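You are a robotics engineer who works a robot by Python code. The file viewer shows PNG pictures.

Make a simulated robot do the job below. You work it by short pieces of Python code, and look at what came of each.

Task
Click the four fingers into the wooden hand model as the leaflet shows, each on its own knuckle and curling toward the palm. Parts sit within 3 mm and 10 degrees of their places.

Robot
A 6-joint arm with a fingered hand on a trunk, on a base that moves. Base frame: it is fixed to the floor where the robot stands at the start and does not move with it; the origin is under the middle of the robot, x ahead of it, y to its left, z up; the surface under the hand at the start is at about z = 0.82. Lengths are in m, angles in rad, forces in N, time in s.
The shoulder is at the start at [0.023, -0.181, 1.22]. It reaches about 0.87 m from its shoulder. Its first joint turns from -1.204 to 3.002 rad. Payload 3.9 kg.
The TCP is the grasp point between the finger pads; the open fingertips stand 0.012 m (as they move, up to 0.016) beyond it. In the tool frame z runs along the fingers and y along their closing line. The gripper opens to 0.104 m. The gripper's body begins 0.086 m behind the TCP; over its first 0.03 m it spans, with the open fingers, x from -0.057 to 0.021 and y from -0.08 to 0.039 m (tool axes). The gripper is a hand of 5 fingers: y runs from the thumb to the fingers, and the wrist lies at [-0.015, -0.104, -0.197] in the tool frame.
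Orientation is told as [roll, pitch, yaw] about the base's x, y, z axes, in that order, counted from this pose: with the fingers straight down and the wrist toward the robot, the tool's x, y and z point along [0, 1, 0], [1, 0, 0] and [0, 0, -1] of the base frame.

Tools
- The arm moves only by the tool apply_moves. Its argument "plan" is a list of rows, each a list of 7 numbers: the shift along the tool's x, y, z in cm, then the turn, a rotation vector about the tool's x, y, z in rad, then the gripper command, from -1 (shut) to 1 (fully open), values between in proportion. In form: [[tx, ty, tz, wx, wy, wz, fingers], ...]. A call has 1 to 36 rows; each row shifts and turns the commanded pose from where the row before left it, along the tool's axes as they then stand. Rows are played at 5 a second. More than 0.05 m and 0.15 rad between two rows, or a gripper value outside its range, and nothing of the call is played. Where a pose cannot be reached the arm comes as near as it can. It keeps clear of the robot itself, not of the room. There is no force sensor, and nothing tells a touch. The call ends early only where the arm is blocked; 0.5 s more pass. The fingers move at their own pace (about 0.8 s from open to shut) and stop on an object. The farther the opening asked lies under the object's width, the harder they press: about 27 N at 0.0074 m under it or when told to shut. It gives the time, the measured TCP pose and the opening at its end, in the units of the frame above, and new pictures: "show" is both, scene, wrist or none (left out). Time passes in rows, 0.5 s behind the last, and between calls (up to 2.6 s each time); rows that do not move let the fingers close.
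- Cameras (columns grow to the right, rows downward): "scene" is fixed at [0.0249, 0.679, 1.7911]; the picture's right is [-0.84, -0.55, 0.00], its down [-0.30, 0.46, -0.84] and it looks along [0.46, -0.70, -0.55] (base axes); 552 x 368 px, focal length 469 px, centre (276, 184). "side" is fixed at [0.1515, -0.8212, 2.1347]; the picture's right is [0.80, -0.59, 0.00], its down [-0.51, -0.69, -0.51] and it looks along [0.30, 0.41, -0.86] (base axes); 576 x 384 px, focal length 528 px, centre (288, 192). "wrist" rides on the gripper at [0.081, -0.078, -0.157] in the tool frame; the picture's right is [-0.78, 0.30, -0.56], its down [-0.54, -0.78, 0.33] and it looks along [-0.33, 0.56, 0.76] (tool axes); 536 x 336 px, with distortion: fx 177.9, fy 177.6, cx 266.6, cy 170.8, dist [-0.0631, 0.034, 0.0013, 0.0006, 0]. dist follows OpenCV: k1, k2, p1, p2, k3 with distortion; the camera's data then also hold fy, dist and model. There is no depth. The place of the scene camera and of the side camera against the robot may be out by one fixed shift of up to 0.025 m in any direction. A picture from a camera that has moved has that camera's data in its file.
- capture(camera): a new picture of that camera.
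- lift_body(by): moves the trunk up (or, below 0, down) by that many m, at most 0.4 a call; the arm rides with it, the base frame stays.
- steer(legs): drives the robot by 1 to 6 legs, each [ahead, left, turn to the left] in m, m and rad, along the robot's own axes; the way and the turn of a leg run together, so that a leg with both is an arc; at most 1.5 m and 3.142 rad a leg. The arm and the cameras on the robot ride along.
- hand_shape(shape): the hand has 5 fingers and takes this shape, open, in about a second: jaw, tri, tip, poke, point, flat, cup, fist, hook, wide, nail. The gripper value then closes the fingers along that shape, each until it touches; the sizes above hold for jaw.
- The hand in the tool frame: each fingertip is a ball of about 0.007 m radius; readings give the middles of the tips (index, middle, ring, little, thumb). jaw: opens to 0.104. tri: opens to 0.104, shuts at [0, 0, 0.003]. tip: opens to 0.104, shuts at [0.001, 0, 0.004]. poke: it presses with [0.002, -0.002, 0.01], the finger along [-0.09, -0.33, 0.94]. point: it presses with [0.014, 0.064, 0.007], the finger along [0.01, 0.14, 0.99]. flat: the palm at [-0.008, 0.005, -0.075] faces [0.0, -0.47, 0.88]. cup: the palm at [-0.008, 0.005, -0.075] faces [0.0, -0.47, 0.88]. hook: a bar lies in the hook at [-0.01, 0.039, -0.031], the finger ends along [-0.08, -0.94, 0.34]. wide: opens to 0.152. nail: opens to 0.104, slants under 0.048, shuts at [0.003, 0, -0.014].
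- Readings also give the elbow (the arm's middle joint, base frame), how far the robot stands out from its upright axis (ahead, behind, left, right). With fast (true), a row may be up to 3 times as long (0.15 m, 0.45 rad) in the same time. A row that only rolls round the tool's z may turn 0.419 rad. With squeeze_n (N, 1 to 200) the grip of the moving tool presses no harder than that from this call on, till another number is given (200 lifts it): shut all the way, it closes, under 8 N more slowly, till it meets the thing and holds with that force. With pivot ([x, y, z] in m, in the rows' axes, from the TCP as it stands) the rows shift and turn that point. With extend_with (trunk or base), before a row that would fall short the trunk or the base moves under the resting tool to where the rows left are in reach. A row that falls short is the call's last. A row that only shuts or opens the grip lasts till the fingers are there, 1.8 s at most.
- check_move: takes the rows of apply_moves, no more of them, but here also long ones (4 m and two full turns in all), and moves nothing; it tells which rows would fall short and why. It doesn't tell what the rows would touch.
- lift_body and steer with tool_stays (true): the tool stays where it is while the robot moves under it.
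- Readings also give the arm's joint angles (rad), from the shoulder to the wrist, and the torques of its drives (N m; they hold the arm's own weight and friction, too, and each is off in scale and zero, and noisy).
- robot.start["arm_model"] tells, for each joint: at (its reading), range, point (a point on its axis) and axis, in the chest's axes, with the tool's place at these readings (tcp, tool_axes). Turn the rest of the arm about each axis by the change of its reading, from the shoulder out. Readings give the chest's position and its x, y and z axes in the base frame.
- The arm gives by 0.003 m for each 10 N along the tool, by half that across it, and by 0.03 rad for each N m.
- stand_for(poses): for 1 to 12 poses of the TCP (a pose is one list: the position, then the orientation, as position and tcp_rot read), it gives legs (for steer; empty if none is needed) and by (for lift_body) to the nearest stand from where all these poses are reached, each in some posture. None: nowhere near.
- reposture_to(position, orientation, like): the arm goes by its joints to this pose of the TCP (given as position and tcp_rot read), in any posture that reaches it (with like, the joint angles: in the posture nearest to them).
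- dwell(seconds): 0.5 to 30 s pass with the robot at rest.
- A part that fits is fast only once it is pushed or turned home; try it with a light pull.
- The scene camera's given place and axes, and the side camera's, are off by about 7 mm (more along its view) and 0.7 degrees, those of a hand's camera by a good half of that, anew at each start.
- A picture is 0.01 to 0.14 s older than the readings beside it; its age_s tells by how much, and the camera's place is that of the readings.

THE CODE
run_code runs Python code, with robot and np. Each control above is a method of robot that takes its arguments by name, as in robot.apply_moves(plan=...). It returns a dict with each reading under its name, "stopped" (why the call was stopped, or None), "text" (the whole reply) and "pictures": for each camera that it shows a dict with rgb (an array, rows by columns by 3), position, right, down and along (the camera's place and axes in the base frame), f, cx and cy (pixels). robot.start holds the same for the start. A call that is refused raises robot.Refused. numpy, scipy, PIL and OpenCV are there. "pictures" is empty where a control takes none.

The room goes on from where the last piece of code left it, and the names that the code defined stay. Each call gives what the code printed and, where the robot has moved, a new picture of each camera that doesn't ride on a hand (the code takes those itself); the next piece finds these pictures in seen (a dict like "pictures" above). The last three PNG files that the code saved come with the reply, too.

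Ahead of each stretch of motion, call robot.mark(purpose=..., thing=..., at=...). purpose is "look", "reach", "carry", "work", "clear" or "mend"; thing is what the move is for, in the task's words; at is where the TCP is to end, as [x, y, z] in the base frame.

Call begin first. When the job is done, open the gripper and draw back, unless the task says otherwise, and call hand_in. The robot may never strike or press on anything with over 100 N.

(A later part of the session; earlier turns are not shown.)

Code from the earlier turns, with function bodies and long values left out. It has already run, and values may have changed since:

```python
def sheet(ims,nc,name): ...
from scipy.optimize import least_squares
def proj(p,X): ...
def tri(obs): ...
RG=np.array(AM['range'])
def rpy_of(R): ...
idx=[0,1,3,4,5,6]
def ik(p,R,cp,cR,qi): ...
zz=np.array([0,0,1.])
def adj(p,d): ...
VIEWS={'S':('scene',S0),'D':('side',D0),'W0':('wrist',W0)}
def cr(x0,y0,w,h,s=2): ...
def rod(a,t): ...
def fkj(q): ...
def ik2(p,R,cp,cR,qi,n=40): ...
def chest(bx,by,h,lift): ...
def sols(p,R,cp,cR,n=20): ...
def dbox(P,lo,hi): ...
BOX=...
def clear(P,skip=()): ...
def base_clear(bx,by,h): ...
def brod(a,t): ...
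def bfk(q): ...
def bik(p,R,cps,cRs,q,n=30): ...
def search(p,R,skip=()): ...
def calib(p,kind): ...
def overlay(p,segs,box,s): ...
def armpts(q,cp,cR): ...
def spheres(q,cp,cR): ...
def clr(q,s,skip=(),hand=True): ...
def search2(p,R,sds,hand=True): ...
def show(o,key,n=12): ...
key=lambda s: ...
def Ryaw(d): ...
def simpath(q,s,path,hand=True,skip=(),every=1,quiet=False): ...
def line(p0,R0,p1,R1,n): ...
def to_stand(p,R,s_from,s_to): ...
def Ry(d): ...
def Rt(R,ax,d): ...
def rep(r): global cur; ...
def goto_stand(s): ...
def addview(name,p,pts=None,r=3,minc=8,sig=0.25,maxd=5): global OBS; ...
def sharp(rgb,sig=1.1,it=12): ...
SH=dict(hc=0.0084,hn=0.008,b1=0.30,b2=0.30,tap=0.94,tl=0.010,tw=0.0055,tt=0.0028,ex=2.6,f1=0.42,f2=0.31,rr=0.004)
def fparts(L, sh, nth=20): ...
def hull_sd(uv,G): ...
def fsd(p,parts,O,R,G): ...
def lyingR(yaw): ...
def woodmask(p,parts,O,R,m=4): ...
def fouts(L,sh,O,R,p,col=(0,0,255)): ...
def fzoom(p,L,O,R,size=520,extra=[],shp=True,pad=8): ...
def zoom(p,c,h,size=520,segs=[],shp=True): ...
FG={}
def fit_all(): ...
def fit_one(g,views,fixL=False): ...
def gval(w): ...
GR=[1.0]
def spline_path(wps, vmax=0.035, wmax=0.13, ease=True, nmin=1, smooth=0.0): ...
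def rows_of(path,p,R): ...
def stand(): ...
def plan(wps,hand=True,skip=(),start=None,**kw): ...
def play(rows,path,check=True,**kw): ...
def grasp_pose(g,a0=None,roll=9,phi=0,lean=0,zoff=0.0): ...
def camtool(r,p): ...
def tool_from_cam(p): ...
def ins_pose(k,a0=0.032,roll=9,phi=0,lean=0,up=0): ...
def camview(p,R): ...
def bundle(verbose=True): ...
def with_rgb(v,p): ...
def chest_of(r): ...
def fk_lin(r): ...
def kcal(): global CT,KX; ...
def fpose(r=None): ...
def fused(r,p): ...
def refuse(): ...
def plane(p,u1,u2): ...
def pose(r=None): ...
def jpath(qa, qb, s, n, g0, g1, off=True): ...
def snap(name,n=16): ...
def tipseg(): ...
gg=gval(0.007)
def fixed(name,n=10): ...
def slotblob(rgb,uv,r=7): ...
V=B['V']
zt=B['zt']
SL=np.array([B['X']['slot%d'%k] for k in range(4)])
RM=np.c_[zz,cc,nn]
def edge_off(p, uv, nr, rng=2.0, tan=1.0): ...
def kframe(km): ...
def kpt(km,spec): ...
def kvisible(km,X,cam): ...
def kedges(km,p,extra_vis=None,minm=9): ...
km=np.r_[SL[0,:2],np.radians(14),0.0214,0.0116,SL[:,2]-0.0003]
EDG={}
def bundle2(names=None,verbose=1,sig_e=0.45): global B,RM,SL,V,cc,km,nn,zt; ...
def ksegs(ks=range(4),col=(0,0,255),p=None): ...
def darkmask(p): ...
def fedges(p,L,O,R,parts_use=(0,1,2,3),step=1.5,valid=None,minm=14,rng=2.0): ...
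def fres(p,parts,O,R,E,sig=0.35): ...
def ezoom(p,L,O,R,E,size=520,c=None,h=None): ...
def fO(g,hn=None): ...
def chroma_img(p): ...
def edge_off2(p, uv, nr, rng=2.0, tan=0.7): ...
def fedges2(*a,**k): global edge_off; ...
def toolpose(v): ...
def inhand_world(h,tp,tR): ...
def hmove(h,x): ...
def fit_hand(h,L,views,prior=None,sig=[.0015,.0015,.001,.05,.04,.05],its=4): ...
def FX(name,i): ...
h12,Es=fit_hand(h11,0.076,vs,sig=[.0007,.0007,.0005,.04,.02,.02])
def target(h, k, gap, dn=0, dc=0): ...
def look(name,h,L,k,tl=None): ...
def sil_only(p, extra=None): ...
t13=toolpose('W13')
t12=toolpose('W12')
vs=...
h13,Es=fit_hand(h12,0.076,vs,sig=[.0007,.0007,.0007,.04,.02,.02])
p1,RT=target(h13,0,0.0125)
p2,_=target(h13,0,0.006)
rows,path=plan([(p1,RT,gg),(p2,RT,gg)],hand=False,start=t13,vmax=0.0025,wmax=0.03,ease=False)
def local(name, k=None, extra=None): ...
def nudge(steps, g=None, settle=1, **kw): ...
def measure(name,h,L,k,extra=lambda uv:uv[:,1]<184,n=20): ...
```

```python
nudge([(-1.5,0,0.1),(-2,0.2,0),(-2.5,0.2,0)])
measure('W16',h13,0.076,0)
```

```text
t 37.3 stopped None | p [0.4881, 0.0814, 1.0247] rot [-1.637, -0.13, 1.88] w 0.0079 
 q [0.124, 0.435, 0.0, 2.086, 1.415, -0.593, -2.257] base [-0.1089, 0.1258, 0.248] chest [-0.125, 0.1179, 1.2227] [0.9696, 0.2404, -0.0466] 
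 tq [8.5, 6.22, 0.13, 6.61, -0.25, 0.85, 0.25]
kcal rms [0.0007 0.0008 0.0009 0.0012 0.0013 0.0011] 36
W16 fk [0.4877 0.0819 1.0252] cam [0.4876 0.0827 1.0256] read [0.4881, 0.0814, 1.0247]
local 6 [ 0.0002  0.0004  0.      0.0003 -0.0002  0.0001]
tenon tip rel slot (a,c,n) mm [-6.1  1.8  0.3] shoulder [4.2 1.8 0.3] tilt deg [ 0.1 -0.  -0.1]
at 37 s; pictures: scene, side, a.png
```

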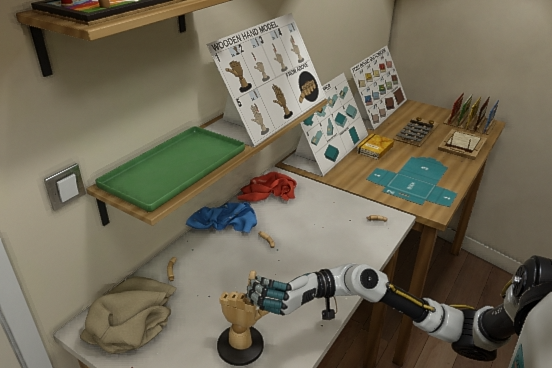

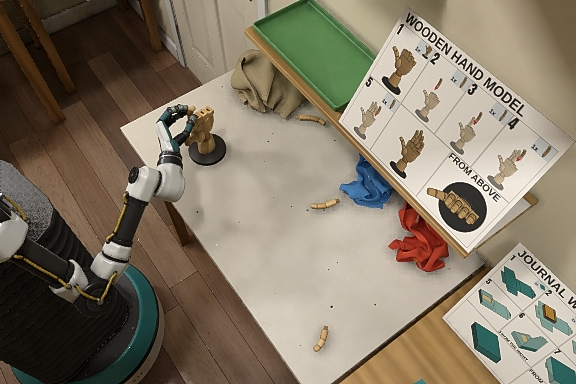

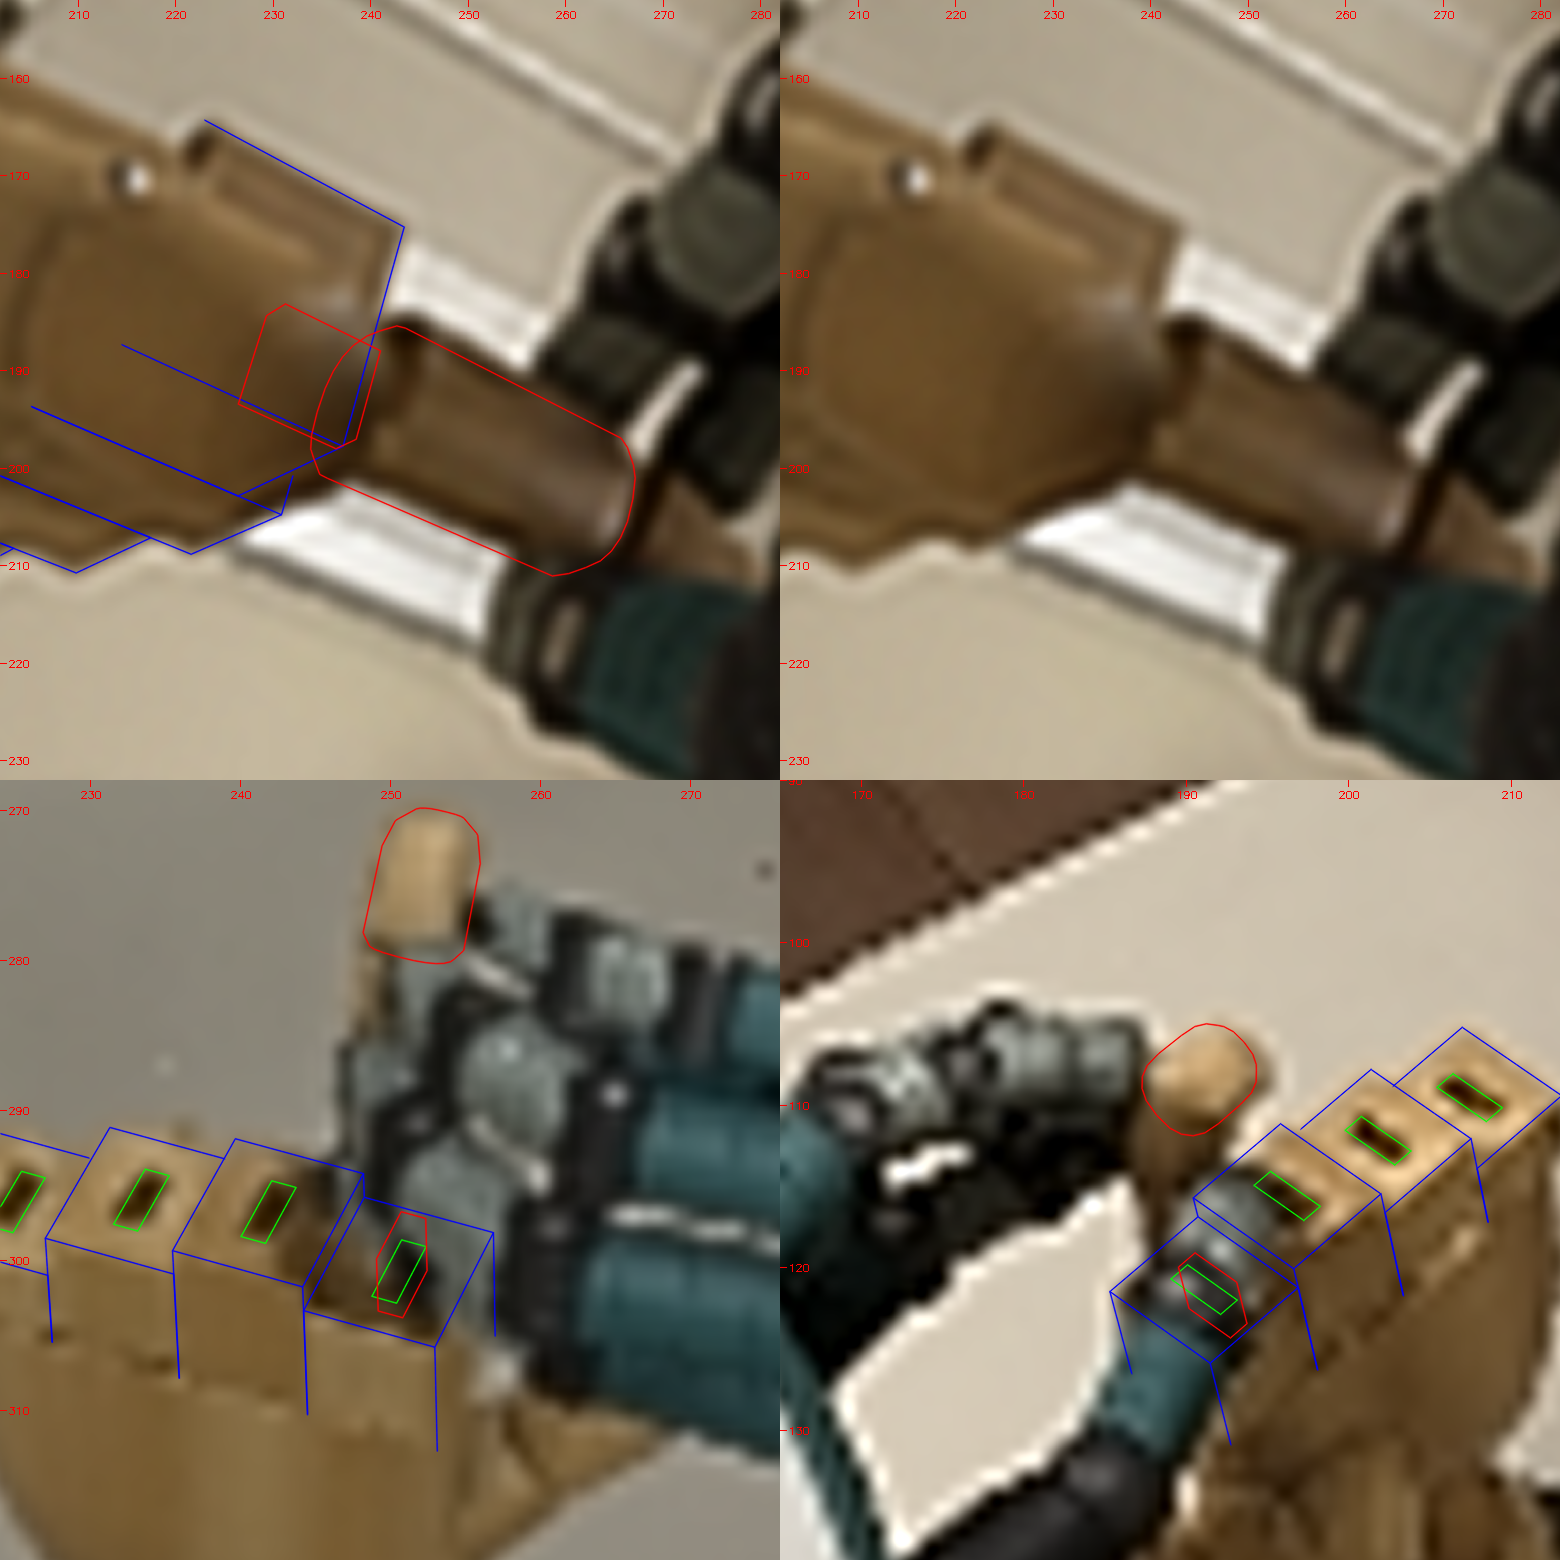

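```python
nudge([(-2,-0.8,-0.2),(-2.5,-0.5,0),(-2.5,0,0),(-2.5,0,0),(-2,0,0)])
measure('W17',h13,0.076,0)
```

```text
t 38.8 stopped None | p [0.4867, 0.0845, 1.0187] rot [-1.647, -0.131, 1.88] w 0.0089 
 q [0.117, 0.421, 0.0, 2.072, 1.44, -0.59, -2.304] base [-0.1089, 0.1258, 0.248] chest [-0.1265, 0.1173, 1.2234] [0.9696, 0.2404, -0.0458] 
 tq [4.67, 4.94, 0.06, 3.01, -0.15, -0.54, 0.5]
kcal rms [0.0007 0.0008 0.0009 0.0012 0.0013 0.0011] 38
W17 fk [0.4858 0.084  1.0191] cam [0.4856 0.0841 1.0195] read [0.4867, 0.0845, 1.0187]
local 4 [-0.  0. -0.  0.  0.  0.]
tenon tip rel slot (a,c,n) mm [-12.6  -0.9  -0.8] shoulder [-2.3 -0.9 -0.9] tilt deg [ 0.1  0.4 -0. ]
at 39 s; pictures: scene, side, a.png
```

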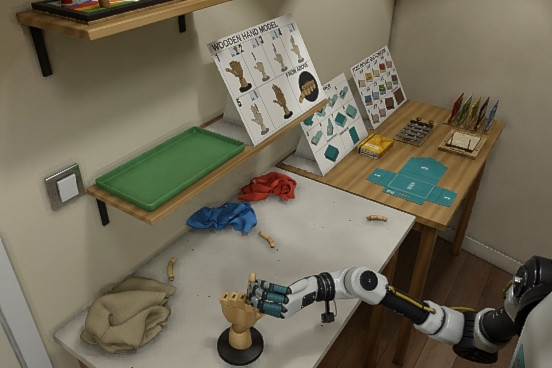

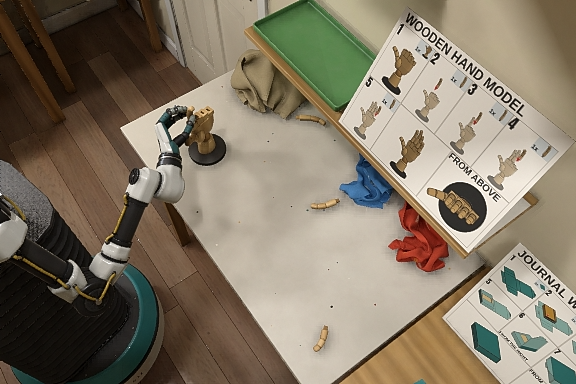

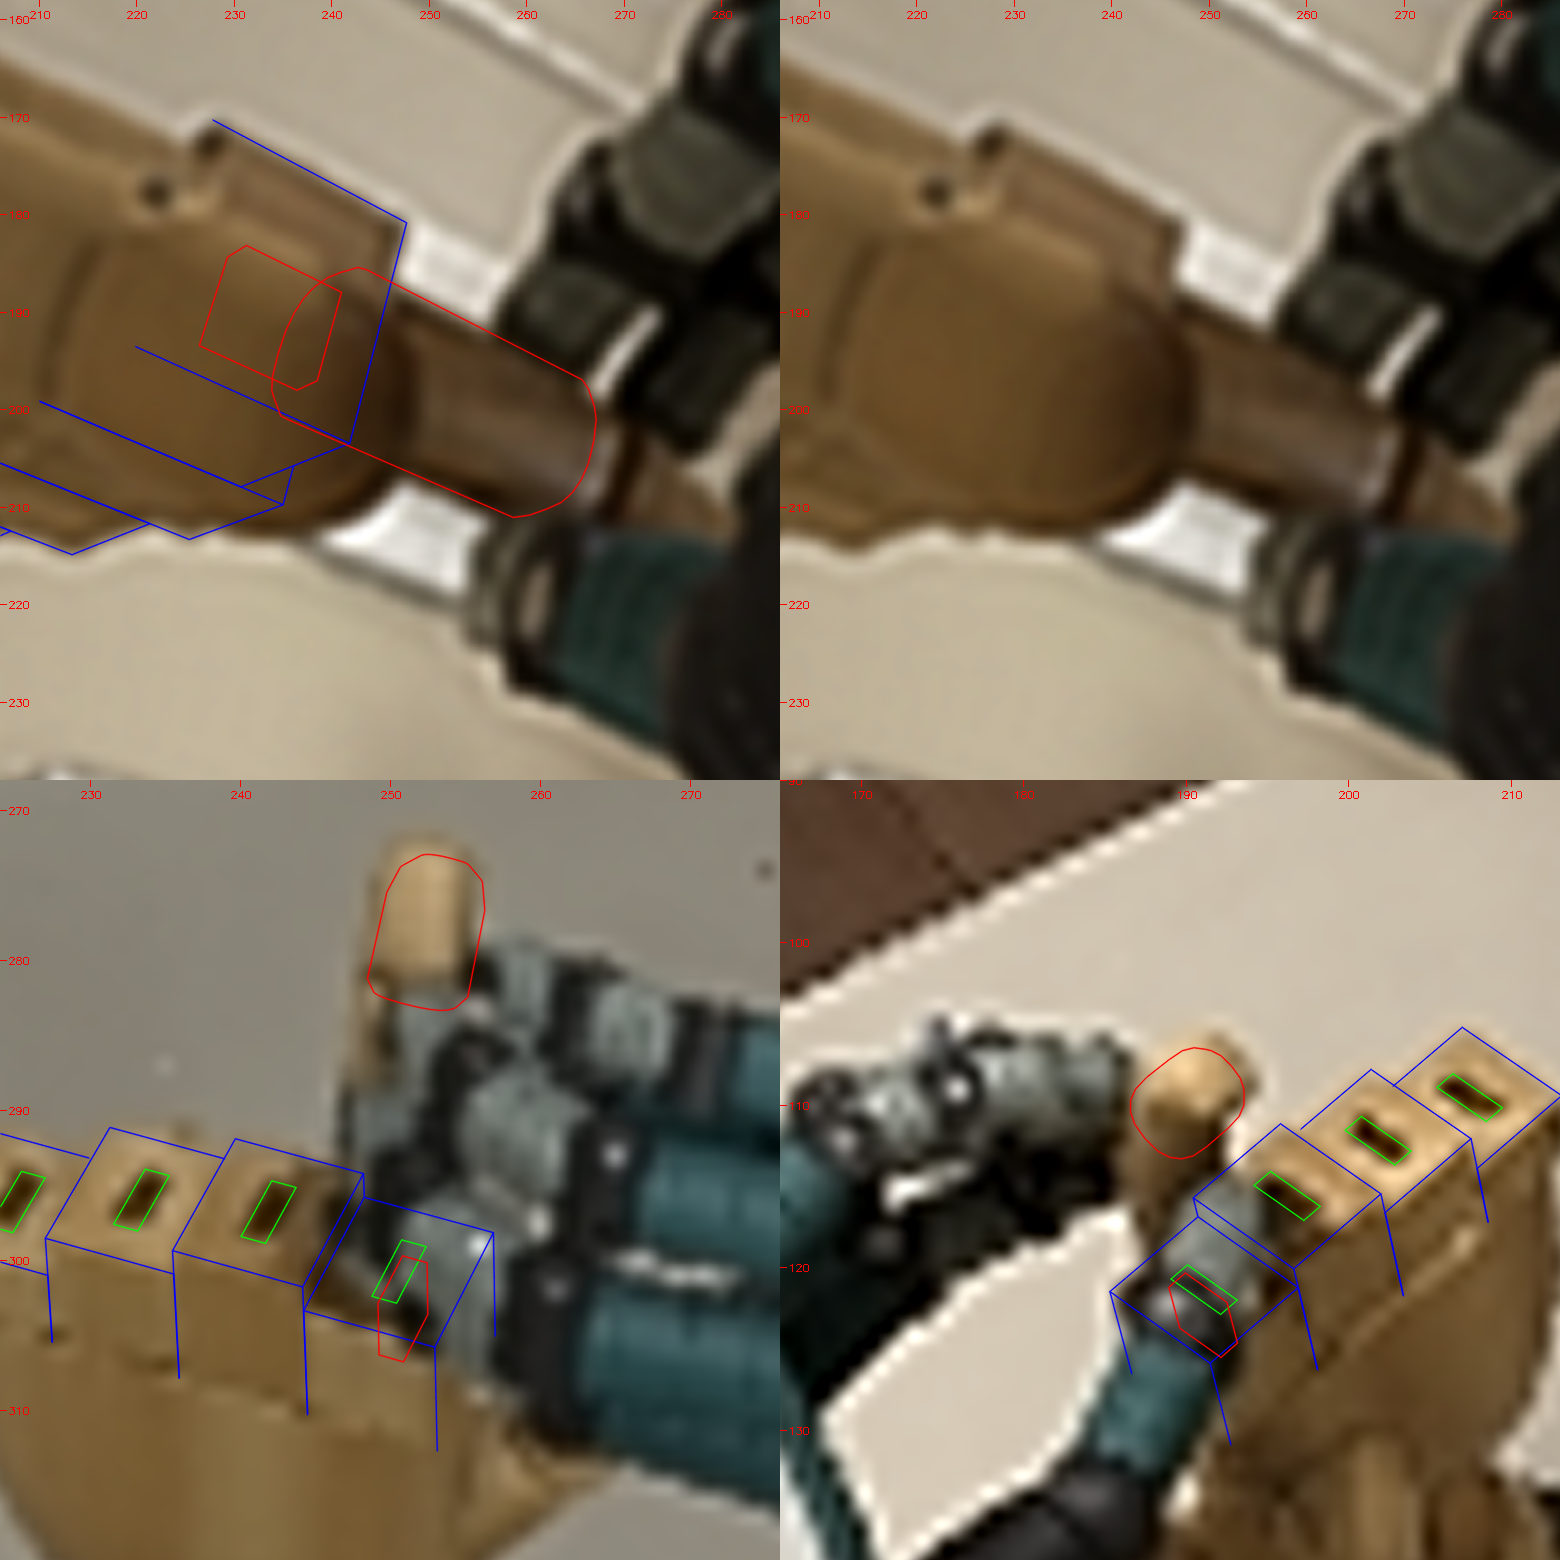

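```python
nudge([(3,0.3,0.2),(3,0.2,0),(3.2,0,0)])
measure('W18',h13,0.076,0)
```

```text
t 40.1 stopped None | p [0.4868, 0.0843, 1.0237] rot [-1.637, -0.129, 1.88] w 0.0091 
 q [0.119, 0.424, 0.0, 2.086, 1.412, -0.597, -2.265] base [-0.1089, 0.1258, 0.248] chest [-0.1249, 0.1189, 1.2221] [0.9696, 0.2404, -0.0468] 
 tq [9.93, 4.89, 0.26, 7.28, -0.06, 1.17, 0.13]
kcal rms [0.0007 0.0008 0.0009 0.0012 0.0013 0.0011] 40
W18 fk [0.4863 0.0851 1.0217] cam [0.4869 0.0843 1.0231] read [0.4868, 0.0843, 1.0237]
local 5 [ 0.0001  0.0011 -0.      0.0005 -0.0001  0.0001]
tenon tip rel slot (a,c,n) mm [-9.1 -0.6 -0. ] shoulder [ 1.2 -0.6 -0. ] tilt deg [ 0.2 -0.1 -0.1]
at 40 s; pictures: scene, side, a.png
```

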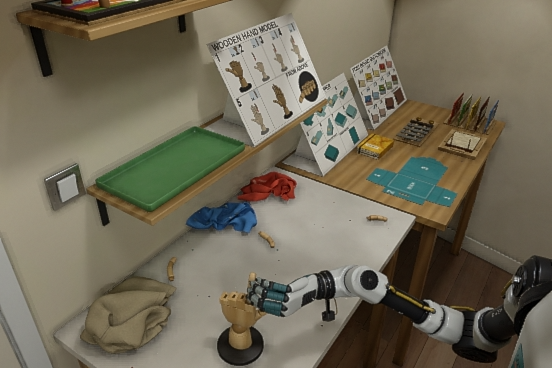

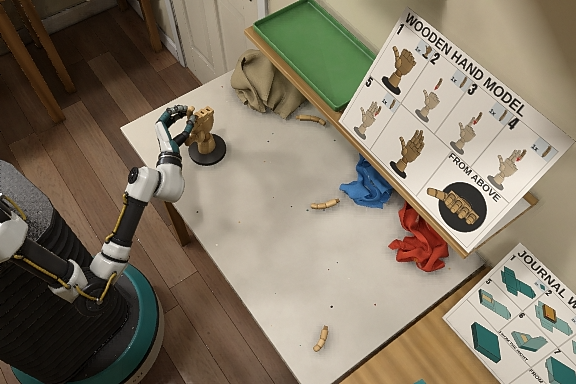

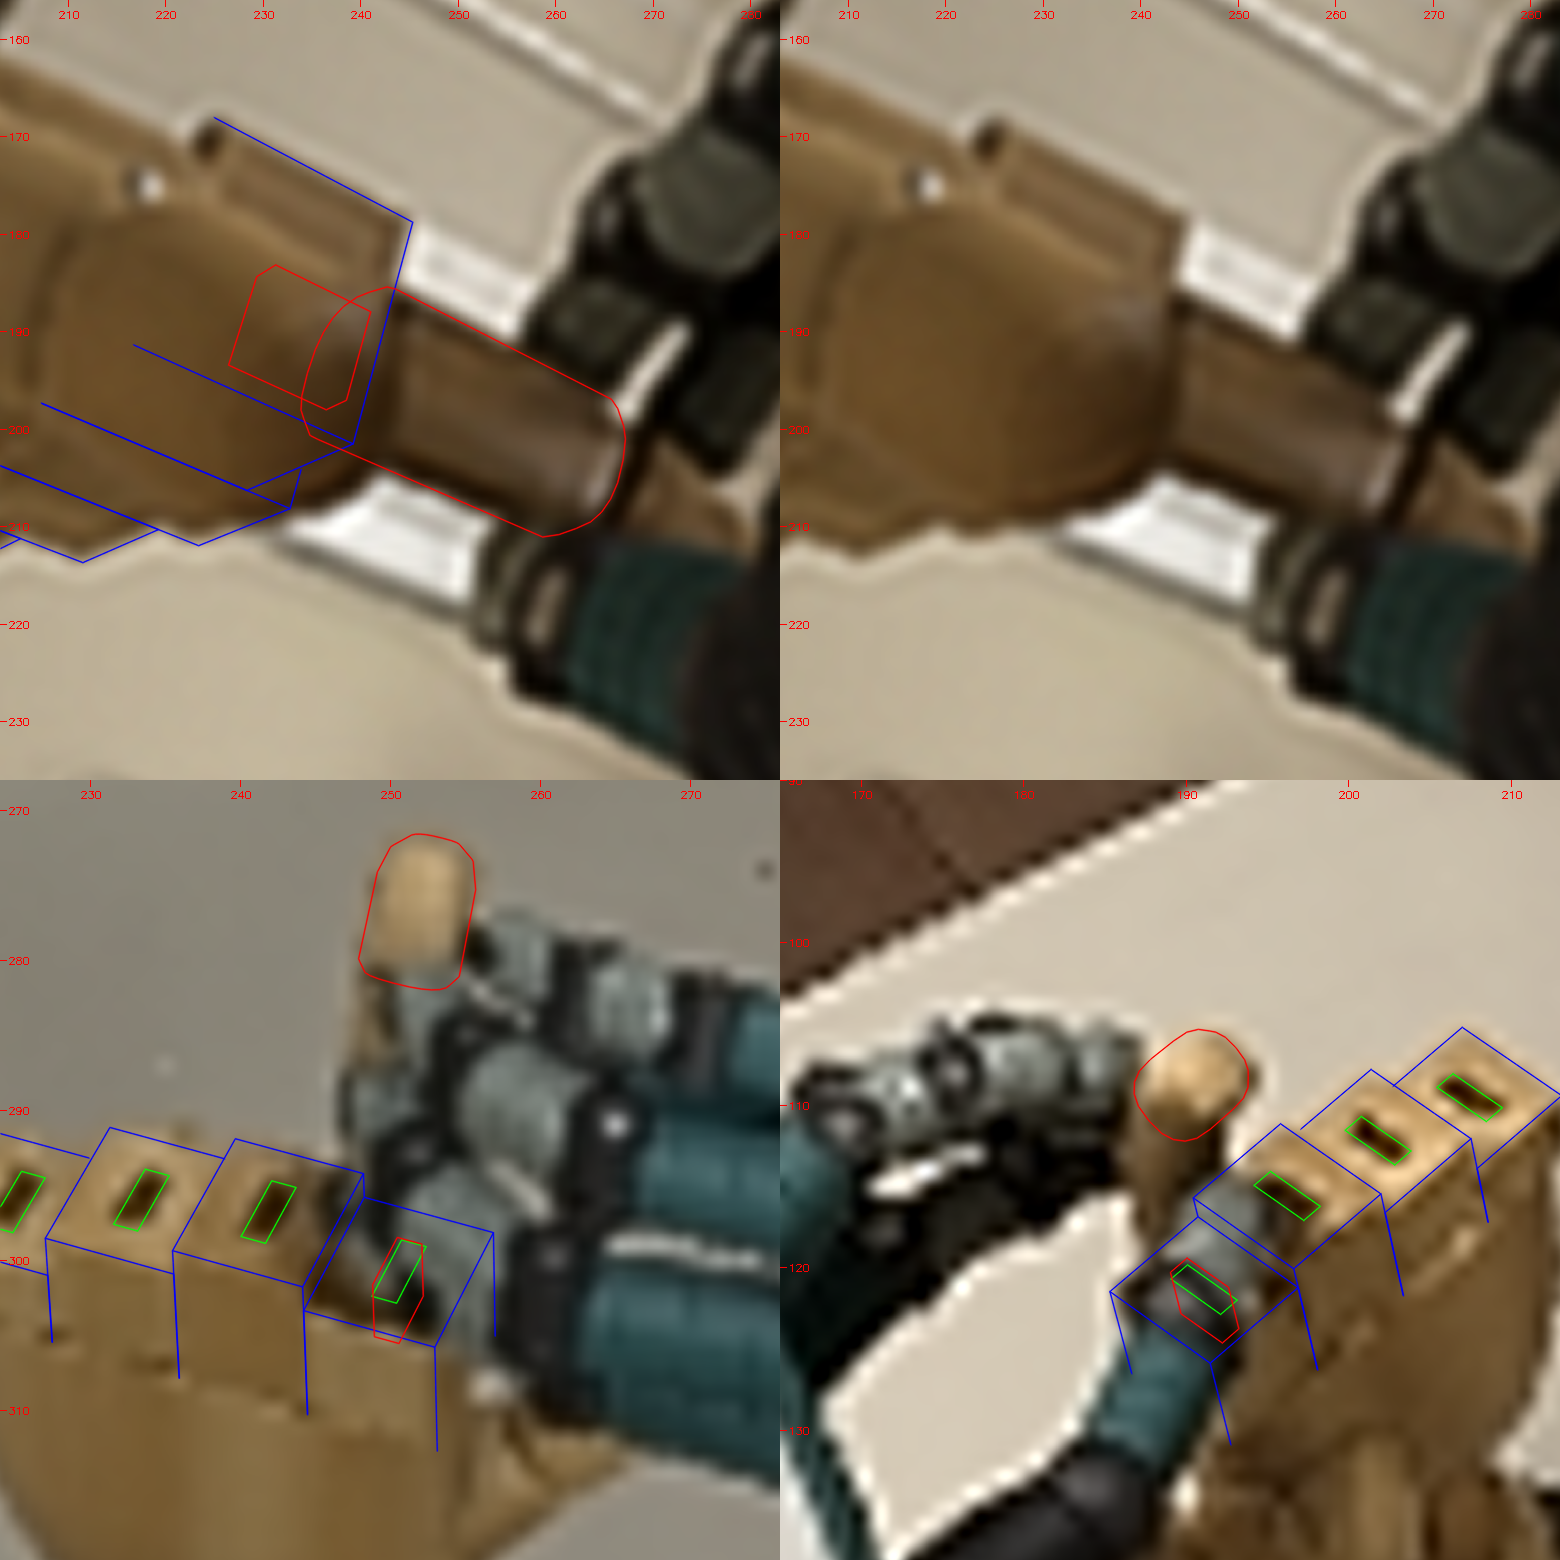

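```python
FG['A']=np.r_[fit_one(np.r_[FG['A'][:3],0.0875],[(V['W6'],'W6'),(V['D'],'D'),(V['S'],'S')],True)[:3],0.0875];print(FG['A'])
gA,RA=grasp_pose(FG['A'],a0=0.0355,roll=8.5);gA[2]=zt+0.0098;print(gA,np.degrees(rpy_of(RA)))
BOX['mfing']=([0.475,0.05,0.98],[0.505,0.095,1.07])
for sA in[(0.09,0.07,0.55,0),(0.09,0.05,0.5,0),(0.085,0.05,0.6,0),(0.08,0.03,0.55,0),(0.09,0.02,0.45,0)]:
    qg,w0=simpath(np.array([0.8,0.5,0,0.9,0.7,-1.2,-0.6]),sA,[(gA,RA)],quiet=True)
    preA=np.array([0.76,-0.05,0.875]);RpreA=Ry(-12)@RA
    qp,w=simpath(qg,sA,[(gA,RA)]+line(gA,RA,gA+[-0.004,0,0.024],RA,2)+line(gA+[-0.004,0,0.024],RA,preA,RpreA,4),quiet=True);print(sA,round(base_clear(*sA[:3]),3),qg[idx].round(2),qp[idx].round(2),{k:float(v) for k,v in w.items()})
```

```text
[ 0.8244  0.0222 -0.6789  0.0875]
[ 0.8521 -0.0001  0.8301] [ 0.      0.     42.6012]
(0.09, 0.07, 0.55, 0) 0.02 [ 0.79  0.5   0.93  0.68 -1.16 -0.53] [ 0.11  0.86  1.77  0.78 -0.96 -0.07] {'mg': 0.74, 'sv': 0.056, 'e': 0.0001, 'shelf': 0.028, 'wall': 0.022, 'mthumb': 0.057}
(0.09, 0.05, 0.5, 0) 0.023 [ 0.88  0.39  0.83  0.59 -1.14 -0.56] [ 0.27  0.65  1.74  0.68 -1.11 -0.18] {'mg': 0.77, 'sv': 0.05, 'e': 0.0001, 'shelf': 0.027, 'wall': 0.022, 'mthumb': 0.058, 'mfing': 0.058}
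(0.085, 0.05, 0.6, 0) 0.022 [ 0.76  0.53  0.95  0.68 -1.14 -0.49] [ 0.07  0.9   1.78  0.76 -0.93  0.02] {'mg': 0.73, 'sv': 0.057, 'e': 0.0, 'shelf': 0.03, 'wall': 0.022}
(0.08, 0.03, 0.55, 0) 0.03 [ 0.89  0.41  0.79  0.59 -1.11 -0.54] [ 0.26  0.68  1.72  0.66 -1.09 -0.14] {'mg': 0.76, 'sv': 0.047, 'e': 0.0001, 'shelf': 0.028, 'wall': 0.022}
(0.09, 0.02, 0.45, 0) 0.026 [ 0.98  0.27  0.68  0.5  -1.08 -0.58] [ 0.39  0.45  1.68  0.54 -1.21 -0.28] {'mg': 0.65, 'sv': 0.04, 'e': 0.0001, 'table': 0.059, 'shelf': 0.027, 'wall': 0.022}
at 40 s; pictures: none, as the robot has not moved
```

```python
sA=(0.085,0.05,0.55,0)
qg,_=simpath(np.array([0.8,0.5,0,0.9,0.7,-1.2,-0.6]),sA,[(gA,RA)],quiet=True)
preA=np.array([0.775,-0.045,0.875]);RpreA=Ry(-10)@RA
qp,w=simpath(qg,sA,line(gA,RA,preA,RpreA,4),quiet=True);print(qp,w)
p1,R1_=to_stand(preA,RpreA,sA,stand());print(p1)
tp,tR=pose();go=gval(0.05)
pb=tp+RM@[0.012,0,-0.04];pc=tp+RM@[0.03,0.045,-0.06]
qc,_=simpath(np.array(cur['joint angles']),stand(),[(pb,tR),(pc,tR)],hand=False)
jp=jpath(qc,qp,stand(),5,0,0)
wps=[(pb,tR,go),(pc,jp[0][1],go)]+[(pc+(p1-pc)*np.array([(i/5)**1.5,(i/5)**0.9,(i/5)**1.6]),jp[i][1] if i<5 else R1_,go+(gval(0.036)-go)*i/5) for i in range(1,6)]
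GR[0]=go
rows,path=plan(wps,vmax=0.035,wmax=0.13,start=(tp-[0,0,0.001],tR))
qe,_=simpath(np.array(cur['joint angles']),stand(),[(a,b) for a,b,_ in path],every=2)
for t in np.linspace(0,1,5):
    s=tuple(np.array(stand())+t*(np.array(sA)-stand()));c=clr(qe,s);print(armpts(qe,*chest(*s))[2].round(3),min(c,key=c.get),round(min(c.values()),3))
d=tR.T@np.array([0,0,-0.1]);rows=[[*map(float,d),0,0,0,gval(0.025)],[0,0,0,0,0,0,gval(0.042)]]+rows
print(robot.check_move(plan=rows)['text'])
```

```text
[ 0.2899  0.7133  0.      1.6624  0.7359 -1.1003 -0.1704] {'mg': np.float64(0.83), 'sv': np.float64(0.073), 'e': np.float64(0.0001), 'shelf': np.float64(0.046), 'wall': np.float64(0.043)}
[ 0.5216 -0.1701  0.875 ]
0 [0.447 0.075 1.034] [-0.01  0.54  2.23  1.4  -0.48 -2.17] e 0.0001 mg 0.29 sv 0.035 mfing 0.016
1 [0.439 0.027 1.052] [-0.08  1.12  2.15  2.67 -0.18 -3.  ] e 0.0070 mg 0.00 sv 0.010 mfing 0.031
20 rows [-1.    2.43  1.66  2.45  0.32 -0.24] {'mg': 0.13, 'sv': 0.005, 'e': 0.0433, 'model': 0.015, 'mthumb': 0.014, 'mfing': -0.008}
0 [0.471 0.081 1.026] [ 0.07  0.48  2.14  1.43 -0.54 -2.24] e 0.0000 mg 0.38 sv 0.038 mfing -0.008
2 [0.441 0.036 1.048] [-0.1   0.91  2.25  1.79 -0.21 -2.28] e 0.0000 mg 0.26 sv 0.009 mfing 0.025
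4 [ 0.446 -0.015  1.04 ] [-0.3   1.16  2.22  1.11  0.04 -1.34] e 0.0394 mg 0.29 sv 0.008 mfing 0.054
6 [ 0.456 -0.048  1.018] [-0.64  1.75  2.05  1.14  0.62 -0.91] e 0.0000 mg 0.46 sv 0.027 mfing 0.066
8 [ 0.467 -0.075  0.996] [-0.61  1.72  1.99  1.04  0.48 -0.59] e 0.0000 mg 0.53 sv 0.024 mfing 0.078
10 [ 0.478 -0.098  0.973] [-0.63  1.8   1.93  1.1   0.4  -0.38] e 0.0000 mg 0.52 sv 0.024 mthumb 0.09
12 [ 0.488 -0.116  0.95 ] [-0.68  1.96  1.93  1.54  0.35 -0.48] e 0.0001 mg 0.47 sv 0.025 mthumb 0.103
14 [ 0.498 -0.135  0.927] [-0.77  2.12  1.86  1.82  0.35 -0.41] e 0.0000 mg 0.38 sv 0.028 mthumb 0.125
16 [ 0.509 -0.151  0.904] [-0.87  2.28  1.79  2.16  0.38 -0.39] e 0.0000 mg 0.28 sv 0.036 mthumb 0.15
18 [ 0.519 -0.166  0.881] [-0.97  2.41  1.69  2.4   0.34 -0.28] e 0.0000 mg 0.16 sv 0.037 mthumb 0.151
19 [ 0.522 -0.17   0.875] [-1.    2.43  1.66  2.45  0.32 -0.24] e 0.0000 mg 0.13 sv 0.036 mthumb 0.145
[ 0.522 -0.17   0.875] mthumb 0.145
[ 0.591 -0.141  0.875] mthumb 0.117
[ 0.656 -0.11   0.875] mthumb 0.101
[ 0.717 -0.078  0.875] shelf 0.087
[ 0.775 -0.045  0.875] shelf 0.047
would fall short: row 6, 7 (row 6: the arm can't take that pose from this posture; short by 0.016 m and 0.052 rad; another posture of the arm reaches the last pose; with extend_with the robot looks for a place from which the rows are in reach)
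fingertips at the last pose, as now bent (base frame): [[0.529, -0.161, 0.874], [0.537, -0.177, 0.877], [0.539, -0.194, 0.882], [0.545, -0.206, 0.895], [0.508, -0.177, 0.872]]
at 40 s; pictures: scene, side
```

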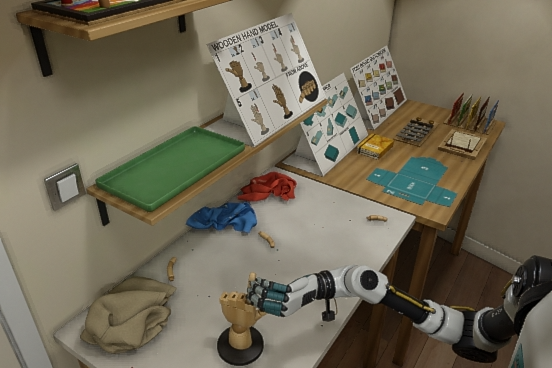

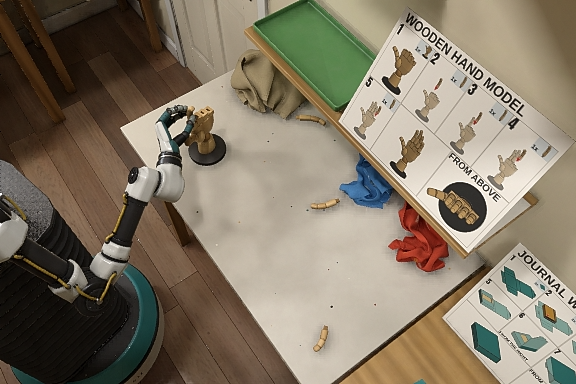

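```python
HAND=np.array([[0,-0.03,0.0,.012],[0.006,0.032,0.0,.012],[-0.02,0.032,0.0,.014],[-0.042,0.032,-0.012,.012],[0,0.048,-0.035,.022],[-0.035,0.048,-0.04,.022],[0,-0.04,-0.04,.018],[-0.017,0.005,-0.105,.04],[-0.015,-0.04,-0.125,.04],[0.085,-0.085,-0.167,.03]])
def clr(q,s,skip=(),hand=True):
    cp,cR=chest(*s);pts,rad=spheres(q,cp,cR);o={};nh=len(HAND)
    for k,b in BOX.items():
        if k in skip: continue
        d=dbox(pts,*b)-rad
        if k=='table' or (k[0]=='m' and not hand): d=d[:-nh]
        o[k]=d.min()
    loc=(pts-[s[0],s[1],0])@rod(zz,s[2])
    o['self']=min((dbox(loc,[-0.15,-0.125,0.2],[0.115,0.125,0.88+s[3]])-0.05-rad).min(),(dbox(loc[3:],[-0.12,-0.08,0.9],[0.05,0.08,1.6+s[3]])-0.05-rad[3:]).min())
    return o
def jwps(qa,qb,pa,pb_,Rb,g0,g1,n=6,bulge=(0,0,0),s=None):
    # waypoints along the joint-straight path, shifted to start at pa and end at pb_
    jp=jpath(qa,qb,s or stand(),n,g0,g1);d0=pa-jp[0][0];d1=pb_-jp[-1][0]
    return [(jp[i][0]+d0+(d1-d0)*i/n+np.array(bulge)*np.sin(np.pi*i/n),jp[i][1] if i<n else Rb,jp[i][2]) for i in range(1,n+1)]
pb=tp+RM@[0.012,0,-0.045];Rb=Rt(tR,'y',7)
qb,_=simpath(np.array(cur['joint angles']),stand(),[(pb,Rb)],hand=False)
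for bl in[(0,0,0),(-0.025,-0.01,0.025)]:
    wps=[(pb,Rb,go)]+jwps(qb,qp,pb,p1,R1_,go,gval(0.036),bulge=bl)
    rows,path=plan(wps,vmax=0.03,wmax=0.13,start=(tp-[0,0,0.001],tR))
    qe,_=simpath(np.array(cur['joint angles']),stand(),[(a,b) for a,b,_ in path],every=1 if bl[0] else 3)
rows=[[*map(float,d),0,0,0,gval(0.025)],[0,0,0,0,0,0,gval(0.042)]]+rows
print(robot.check_move(plan=rows)['text'])
```

```text
0 [0.443 0.074 1.034] [ 0.    0.56  2.27  1.23 -0.58 -1.91] e 0.0000 mg 0.24 sv 0.044 self 0.105
17 rows [ 0.29  0.71  1.66  0.74 -1.1  -0.17] {'mg': 0.25, 'sv': 0.041, 'e': 0.0, 'model': -0.002, 'mthumb': -0.022, 'mfing': -0.014}
0 [0.473 0.082 1.025] [ 0.08  0.48  2.14  1.38 -0.58 -2.16] e 0.0000 mg 0.37 sv 0.041 mfing -0.012
3 [0.466 0.049 0.997] [ 0.04  0.58  2.18  1.16 -0.65 -1.65] e 0.0000 mg 0.33 sv 0.050 mfing -0.004
6 [0.492 0.001 0.95 ] [ 0.11  0.61  2.05  1.04 -0.77 -1.26] e 0.0000 mg 0.46 sv 0.060 mthumb -0.022
9 [ 0.509 -0.053  0.915] [ 0.16  0.65  1.93  0.94 -0.87 -0.9 ] e 0.0000 mg 0.59 sv 0.069 mthumb 0.034
12 [ 0.518 -0.107  0.891] [ 0.22  0.68  1.8   0.84 -0.98 -0.55] e 0.0000 mg 0.71 sv 0.077 mthumb 0.101
15 [ 0.521 -0.161  0.877] [ 0.28  0.71  1.69  0.75 -1.08 -0.22] e 0.0000 mg 0.83 sv 0.082 mthumb 0.144
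16 [ 0.522 -0.17   0.875] [ 0.29  0.71  1.66  0.74 -1.1  -0.17] e 0.0000 mg 0.85 sv 0.082 mthumb 0.145
17 rows [ 0.29  0.71  1.66  0.74 -1.1  -0.17] {'mg': 0.25, 'sv': 0.041, 'e': 0.0, 'model': 0.016, 'mthumb': -0.01, 'mfing': -0.012}
0 [0.473 0.082 1.025] [ 0.08  0.48  2.14  1.38 -0.58 -2.16] e 0.0000 mg 0.37 sv 0.041 mfing -0.012
1 [0.445 0.075 1.033] [ 0.01  0.55  2.26  1.24 -0.58 -1.93] e 0.0000 mg 0.25 sv 0.044 mfing 0.009
2 [0.448 0.06  1.021] [ 0.    0.59  2.26  1.17 -0.59 -1.75] e 0.0000 mg 0.26 sv 0.046 mfing 0.015
3 [0.455 0.044 1.008] [ 0.01  0.64  2.24  1.13 -0.62 -1.58] e 0.0000 mg 0.28 sv 0.049 mfing 0.007
4 [0.46  0.027 0.996] [ 0.01  0.68  2.21  1.09 -0.64 -1.42] e 0.0000 mg 0.30 sv 0.051 mfing -0.003
5 [0.465 0.01  0.984] [ 0.02  0.72  2.19  1.06 -0.66 -1.26] e 0.0000 mg 0.33 sv 0.053 mthumb -0.01
6 [ 0.47  -0.008  0.972] [ 0.02  0.75  2.16  1.03 -0.69 -1.12] e 0.0000 mg 0.36 sv 0.055 mthumb -0.0
7 [ 0.475 -0.026  0.96 ] [ 0.03  0.77  2.12  1.   -0.72 -0.99] e 0.0000 mg 0.39 sv 0.058 mthumb 0.005
8 [ 0.48  -0.044  0.949] [ 0.05  0.79  2.08  0.98 -0.77 -0.87] e 0.0000 mg 0.43 sv 0.060 mthumb 0.02
9 [ 0.486 -0.062  0.938] [ 0.07  0.79  2.04  0.95 -0.81 -0.76] e 0.0000 mg 0.47 sv 0.063 mthumb 0.038
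10 [ 0.491 -0.08   0.927] [ 0.1   0.79  1.99  0.93 -0.86 -0.66] e 0.0000 mg 0.52 sv 0.065 mthumb 0.058
11 [ 0.497 -0.097  0.917] [ 0.12  0.78  1.94  0.9  -0.9  -0.56] e 0.0000 mg 0.57 sv 0.068 mthumb 0.079
12 [ 0.503 -0.114  0.906] [ 0.16  0.77  1.89  0.87 -0.95 -0.47] e 0.0000 mg 0.63 sv 0.072 mthumb 0.101
13 [ 0.508 -0.13   0.897] [ 0.2   0.76  1.82  0.84 -1.   -0.38] e 0.0000 mg 0.69 sv 0.075 mthumb 0.124
14 [ 0.514 -0.146  0.888] [ 0.23  0.74  1.77  0.79 -1.04 -0.29] e 0.0000 mg 0.75 sv 0.078 mthumb 0.147
15 [ 0.519 -0.162  0.879] [ 0.27  0.72  1.7   0.75 -1.08 -0.21] e 0.0000 mg 0.81 sv 0.080 mthumb 0.146
16 [ 0.522 -0.17   0.875] [ 0.29  0.71  1.66  0.74 -1.1  -0.17] e 0.0000 mg 0.85 sv 0.082 mthumb 0.145
every row is in reach
fingertips at the last pose, as now bent (base frame): [[0.529, -0.161, 0.874], [0.536, -0.177, 0.877], [0.538, -0.194, 0.881], [0.544, -0.206, 0.895], [0.508, -0.177, 0.872]]
at 40 s; pictures: scene, side
```

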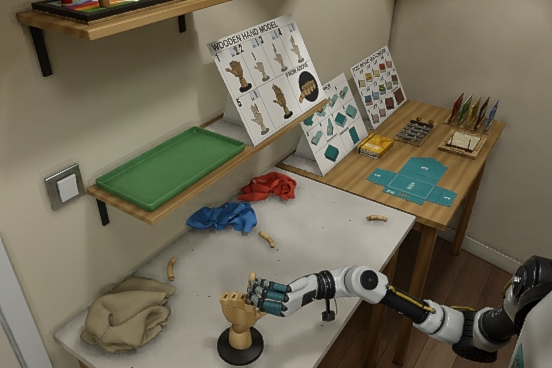

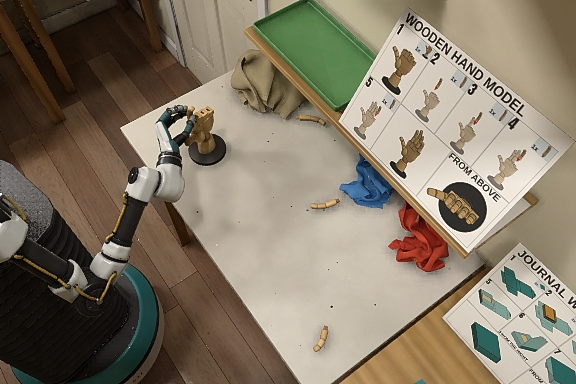

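```python
for k in('model','mthumb','mfing'): BOX.pop(k,None)
tt_=tri([(V['S'],(274.5,304.5)),(V['D'],(186,141.8))])[0];print('model thumb tip',tt_,(tt_-SL[0])@RM)
INS=[(0,0.076)]
def model_spheres():
    S=[np.r_[tt_,0.011]];b=SL[0]+RM@[-0.06,0.008,-0.012]
    S+=[np.r_[tt_+(b-tt_)*t,0.012] for t in(0.25,0.5,0.75,1)]
    for k in range(4):
        for a in(-0.012,-0.035,-0.06): S.append(np.r_[SL[k]+[0,0,a],0.018])
    c=SL.mean(0);S+=[np.r_[c[:2],z,0.032] for z in(0.9,0.86)]
    for k,L in INS:
        J=fparts(L,SH)[1];ts=np.linspace(0.3,2.8,7);P=np.c_[[np.interp(ts,range(4),J[:,i]) for i in range(3)]].T
        S+=[np.r_[SL[k]+RM@p,0.0085] for p in P]
    return np.array(S)
MS=model_spheres();HELD=[None]
def dists(q,s):
    cp,cR=chest(*s);pts,rad=spheres(q,cp,cR);nh=len(HAND);o={}
    if HELD[0] is not None:
        _,_,tp_,tR_=armpts(q,cp,cR);pts=np.r_[pts,tp_+np.array([[0.037,-0.005,0.002],[0.02,-0.002,0.002],[-0.025,-0.006,0.003],[-0.045,-0.018,0.003]])@tR_.T];rad=np.r_[rad,[0.009]*4];nh+=4
    for k,b in BOX.items():
        o[k]=dbox(pts,*b)-rad
        if k=='table': o[k][-nh:]+=0.02
    o['model']=(np.linalg.norm(pts[:,None]-MS[None,:,:3],axis=2)-MS[:,3]).min(1)-rad
    loc=(pts-[s[0],s[1],0])@rod(zz,s[2])
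    o['self']=np.r_[dbox(loc,[-0.15,-0.125,0.2],[0.115,0.125,0.88+s[3]])-0.05-rad,dbox(loc[3:],[-0.12,-0.08,0.9],[0.05,0.08,1.6+s[3]])-0.05-rad[3:]]
    return o,nh
def clr(q,s,skip=(),hand=True):
    o,nh=dists(q,s)
    if not hand: o['model']=o['model'][:-nh]
    return {k:v.min() for k,v in o.items() if k not in skip}
def optpath(qa,qb,s,n=9,marg=0.035,via=None):
    Q=qa+np.linspace(0,1,n+1)[:,None]*(qb-qa)
    if via is not None: Q=Q+np.sin(np.linspace(0,np.pi,n+1))[:,None]*np.array(via)
    ca=min(clr(qa,s).values());cb=min(clr(qb,s).values());mg=np.minimum(marg,np.minimum(ca+0.008*np.arange(n+1),cb+0.008*np.arange(n+1)[::-1]))
    from functools import lru_cache
    @lru_cache(maxsize=5000)
    def pen(qt,m):
        q=np.array(qt);o,nh=dists(q,s);p,_,J,_=fkj(q);sv=np.linalg.svd(J)[1][-1]
        return np.r_[[40*np.linalg.norm(np.clip(m-v,0,None)) for v in o.values()],30*max(0,0.04-sv),3*np.clip(0.15-np.minimum(q[idx]-RG[idx,0],RG[idx,1]-q[idx]),0,None)],p
    def res(x):
        Q[1:-1][:,idx]=x.reshape(-1,6);pp=[pen(tuple(Q[i]),mg[i]) for i in range(n+1)];P=np.array([a[1] for a in pp])
        return np.r_[np.diff(Q[:,idx],axis=0).ravel()*0.7,np.diff(Q[:,idx],2,axis=0).ravel()*2,np.diff(P,axis=0).ravel()*3,np.diff(P,2,axis=0).ravel()*10,np.concatenate([a[0] for a in pp[1:-1]])]
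    r=least_squares(res,Q[1:-1][:,idx].ravel(),max_nfev=40);res(r.x);return Q.copy()
def qwps(Q,pa,pb_,Rb,g0,g1,s=None):
    cp,cR=chest(*(s or stand()));T=[fkj(q)[:2] for q in Q];n=len(Q)-1;d0=pa-(cp+cR@T[0][0]);d1=pb_-(cp+cR@T[-1][0])
    return [(cp+cR@T[i][0]+d0+(d1-d0)*i/n,cR@T[i][1] if i<n else Rb,g0+(g1-g0)*i/n) for i in range(1,n+1)]
Q=optpath(qb,qp,stand(),via=[0,0.1,0,0.15,0,0,0])
wps=[(pb,Rb,go)]+qwps(Q,pb,p1,R1_,go,gval(0.036))
rows,path=plan(wps,vmax=0.03,wmax=0.13,start=(tp-[0,0,0.001],tR))
qe,_=simpath(np.array(cur['joint angles']),stand(),[(a,b) for a,b,_ in path])
rows=[[*map(float,d),0,0,0,gval(0.025)],[0,0,0,0,0,0,gval(0.042)]]+rows
print(robot.check_move(plan=rows)['text'])
```

```text
model thumb tip [0.4499 0.0475 0.9697] [-0.021   0.0256 -0.0493]
19 rows [ 0.29  0.71  1.66  0.74 -1.1  -0.17] {'mg': 0.18, 'sv': 0.041, 'e': 0.0001, 'table': 0.058, 'model': 0.011}
0 [0.473 0.082 1.025] [ 0.08  0.48  2.14  1.38 -0.58 -2.17] e 0.0000 mg 0.38 sv 0.041 model 0.011
1 [0.446 0.075 1.033] [ 0.01  0.54  2.26  1.25 -0.58 -1.94] e 0.0000 mg 0.26 sv 0.044 model 0.03
2 [0.441 0.059 1.035] [ 0.01  0.66  2.3   1.16 -0.63 -1.76] e 0.0001 mg 0.21 sv 0.048 model 0.038
3 [0.441 0.039 1.036] [ 0.02  0.76  2.33  1.08 -0.69 -1.58] e 0.0001 mg 0.19 sv 0.049 model 0.035
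4 [0.444 0.018 1.034] [ 0.02  0.84  2.33  1.02 -0.75 -1.41] e 0.0001 mg 0.18 sv 0.047 model 0.033
5 [ 0.449 -0.002  1.028] [ 0.04  0.89  2.32  0.98 -0.79 -1.26] e 0.0000 mg 0.20 sv 0.044 model 0.033
6 [ 0.456 -0.02   1.019] [ 0.05  0.9   2.29  0.95 -0.83 -1.14] e 0.0000 mg 0.23 sv 0.044 model 0.034
7 [ 0.464 -0.036  1.008] [ 0.06  0.9   2.25  0.92 -0.86 -1.03] e 0.0000 mg 0.26 sv 0.046 model 0.038
8 [ 0.471 -0.051  0.997] [ 0.08  0.89  2.21  0.91 -0.9  -0.94] e 0.0000 mg 0.30 sv 0.048 model 0.04
9 [ 0.477 -0.065  0.985] [ 0.09  0.87  2.17  0.89 -0.92 -0.84] e 0.0000 mg 0.35 sv 0.051 model 0.045
10 [ 0.484 -0.078  0.973] [ 0.11  0.86  2.12  0.87 -0.95 -0.76] e 0.0000 mg 0.40 sv 0.054 model 0.056
11 [ 0.49  -0.092  0.96 ] [ 0.13  0.84  2.07  0.85 -0.97 -0.67] e 0.0000 mg 0.45 sv 0.058 model 0.07
12 [ 0.496 -0.104  0.947] [ 0.15  0.82  2.01  0.84 -1.   -0.59] e 0.0000 mg 0.50 sv 0.061 model 0.086
13 [ 0.501 -0.117  0.934] [ 0.17  0.8   1.95  0.82 -1.02 -0.51] e 0.0000 mg 0.56 sv 0.065 model 0.104
14 [ 0.506 -0.129  0.921] [ 0.2   0.78  1.89  0.8  -1.04 -0.43] e 0.0000 mg 0.62 sv 0.069 table 0.103
15 [ 0.511 -0.141  0.908] [ 0.22  0.76  1.83  0.79 -1.06 -0.36] e 0.0000 mg 0.68 sv 0.073 table 0.09
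16 [ 0.516 -0.153  0.895] [ 0.25  0.74  1.77  0.76 -1.07 -0.28] e 0.0000 mg 0.75 sv 0.077 table 0.077
17 [ 0.52  -0.164  0.882] [ 0.27  0.72  1.7   0.74 -1.09 -0.21] e 0.0000 mg 0.81 sv 0.080 table 0.064
18 [ 0.522 -0.17   0.875] [ 0.29  0.71  1.66  0.74 -1.1  -0.17] e 0.0000 mg 0.85 sv 0.082 table 0.058
every row is in reach
fingertips at the last pose, as now bent (base frame): [[0.529, -0.161, 0.874], [0.536, -0.177, 0.877], [0.538, -0.194, 0.882], [0.544, -0.206, 0.896], [0.508, -0.177, 0.872]]
at 40 s; pictures: scene, side
```

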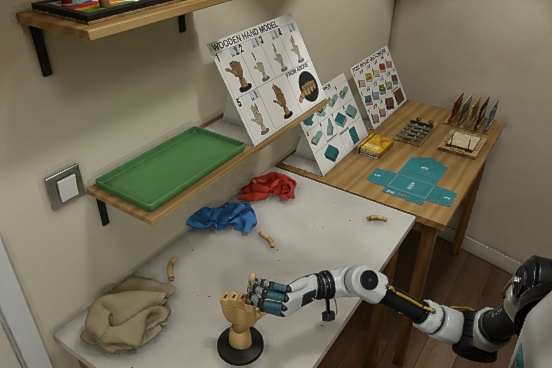

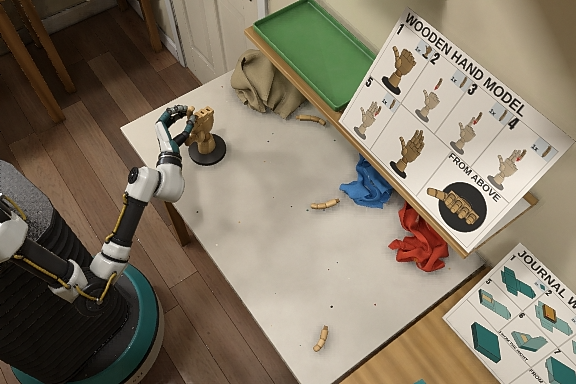

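```python
robot.mark(purpose='clear',thing='index finger',at=[float(v) for v in p1])
r=play(rows,path,check=False)
q19=snap('W19',12);s19,d19=fixed('W19',16)
def placed(k,L): return SL[k],RM
def check_model(name,ins):
    ims=[]
    for i,(c,h) in enumerate((((240,287),30),((197,112),22))):
        p=FX(name,i);sg=ksegs(p=p)
        for k,L in ins: sg=sg+fouts(L,SH,SL[k],RM,p,(255,0,0))[1:]
        ims+=[zoom(p,c,h,700),zoom(p,c,h,700,sg)]
    sheet(ims,2,'a.png')
check_model('W19',INS)
```

```text
t 45.5 stopped None | p [0.5213, -0.1714, 0.8786] rot [-0.118, -0.124, 0.449] w 0.0373 
 q [0.293, 0.703, 0.0, 1.691, 0.714, -1.129, -0.157] base [-0.1089, 0.1258, 0.248] chest [-0.1228, 0.1178, 1.2244] [0.9695, 0.2404, -0.047] 
 tq [9.88, 11.3, 0.05, 6.21, -0.95, 0.93, 0.2]
 err mm [0.9 1.  5.5] deg [-0.1   0.11 -0.04]
 tips [[0.0067, 0.0253, 0.0048], [-0.0107, 0.0261, 0.0035], [-0.0273, 0.026, 0.0002], [-0.0425, 0.028, -0.0122], [-0.0002, -0.0259, 0.003]]
kcal rms [0.0008 0.0008 0.001  0.0012 0.0013 0.0011] 42
W19 fk [ 0.522  -0.1696  0.8801] cam [ 0.5202 -0.1694  0.8787] read [0.5213, -0.1714, 0.8786]
at 45 s; pictures: scene, side, a.png
```

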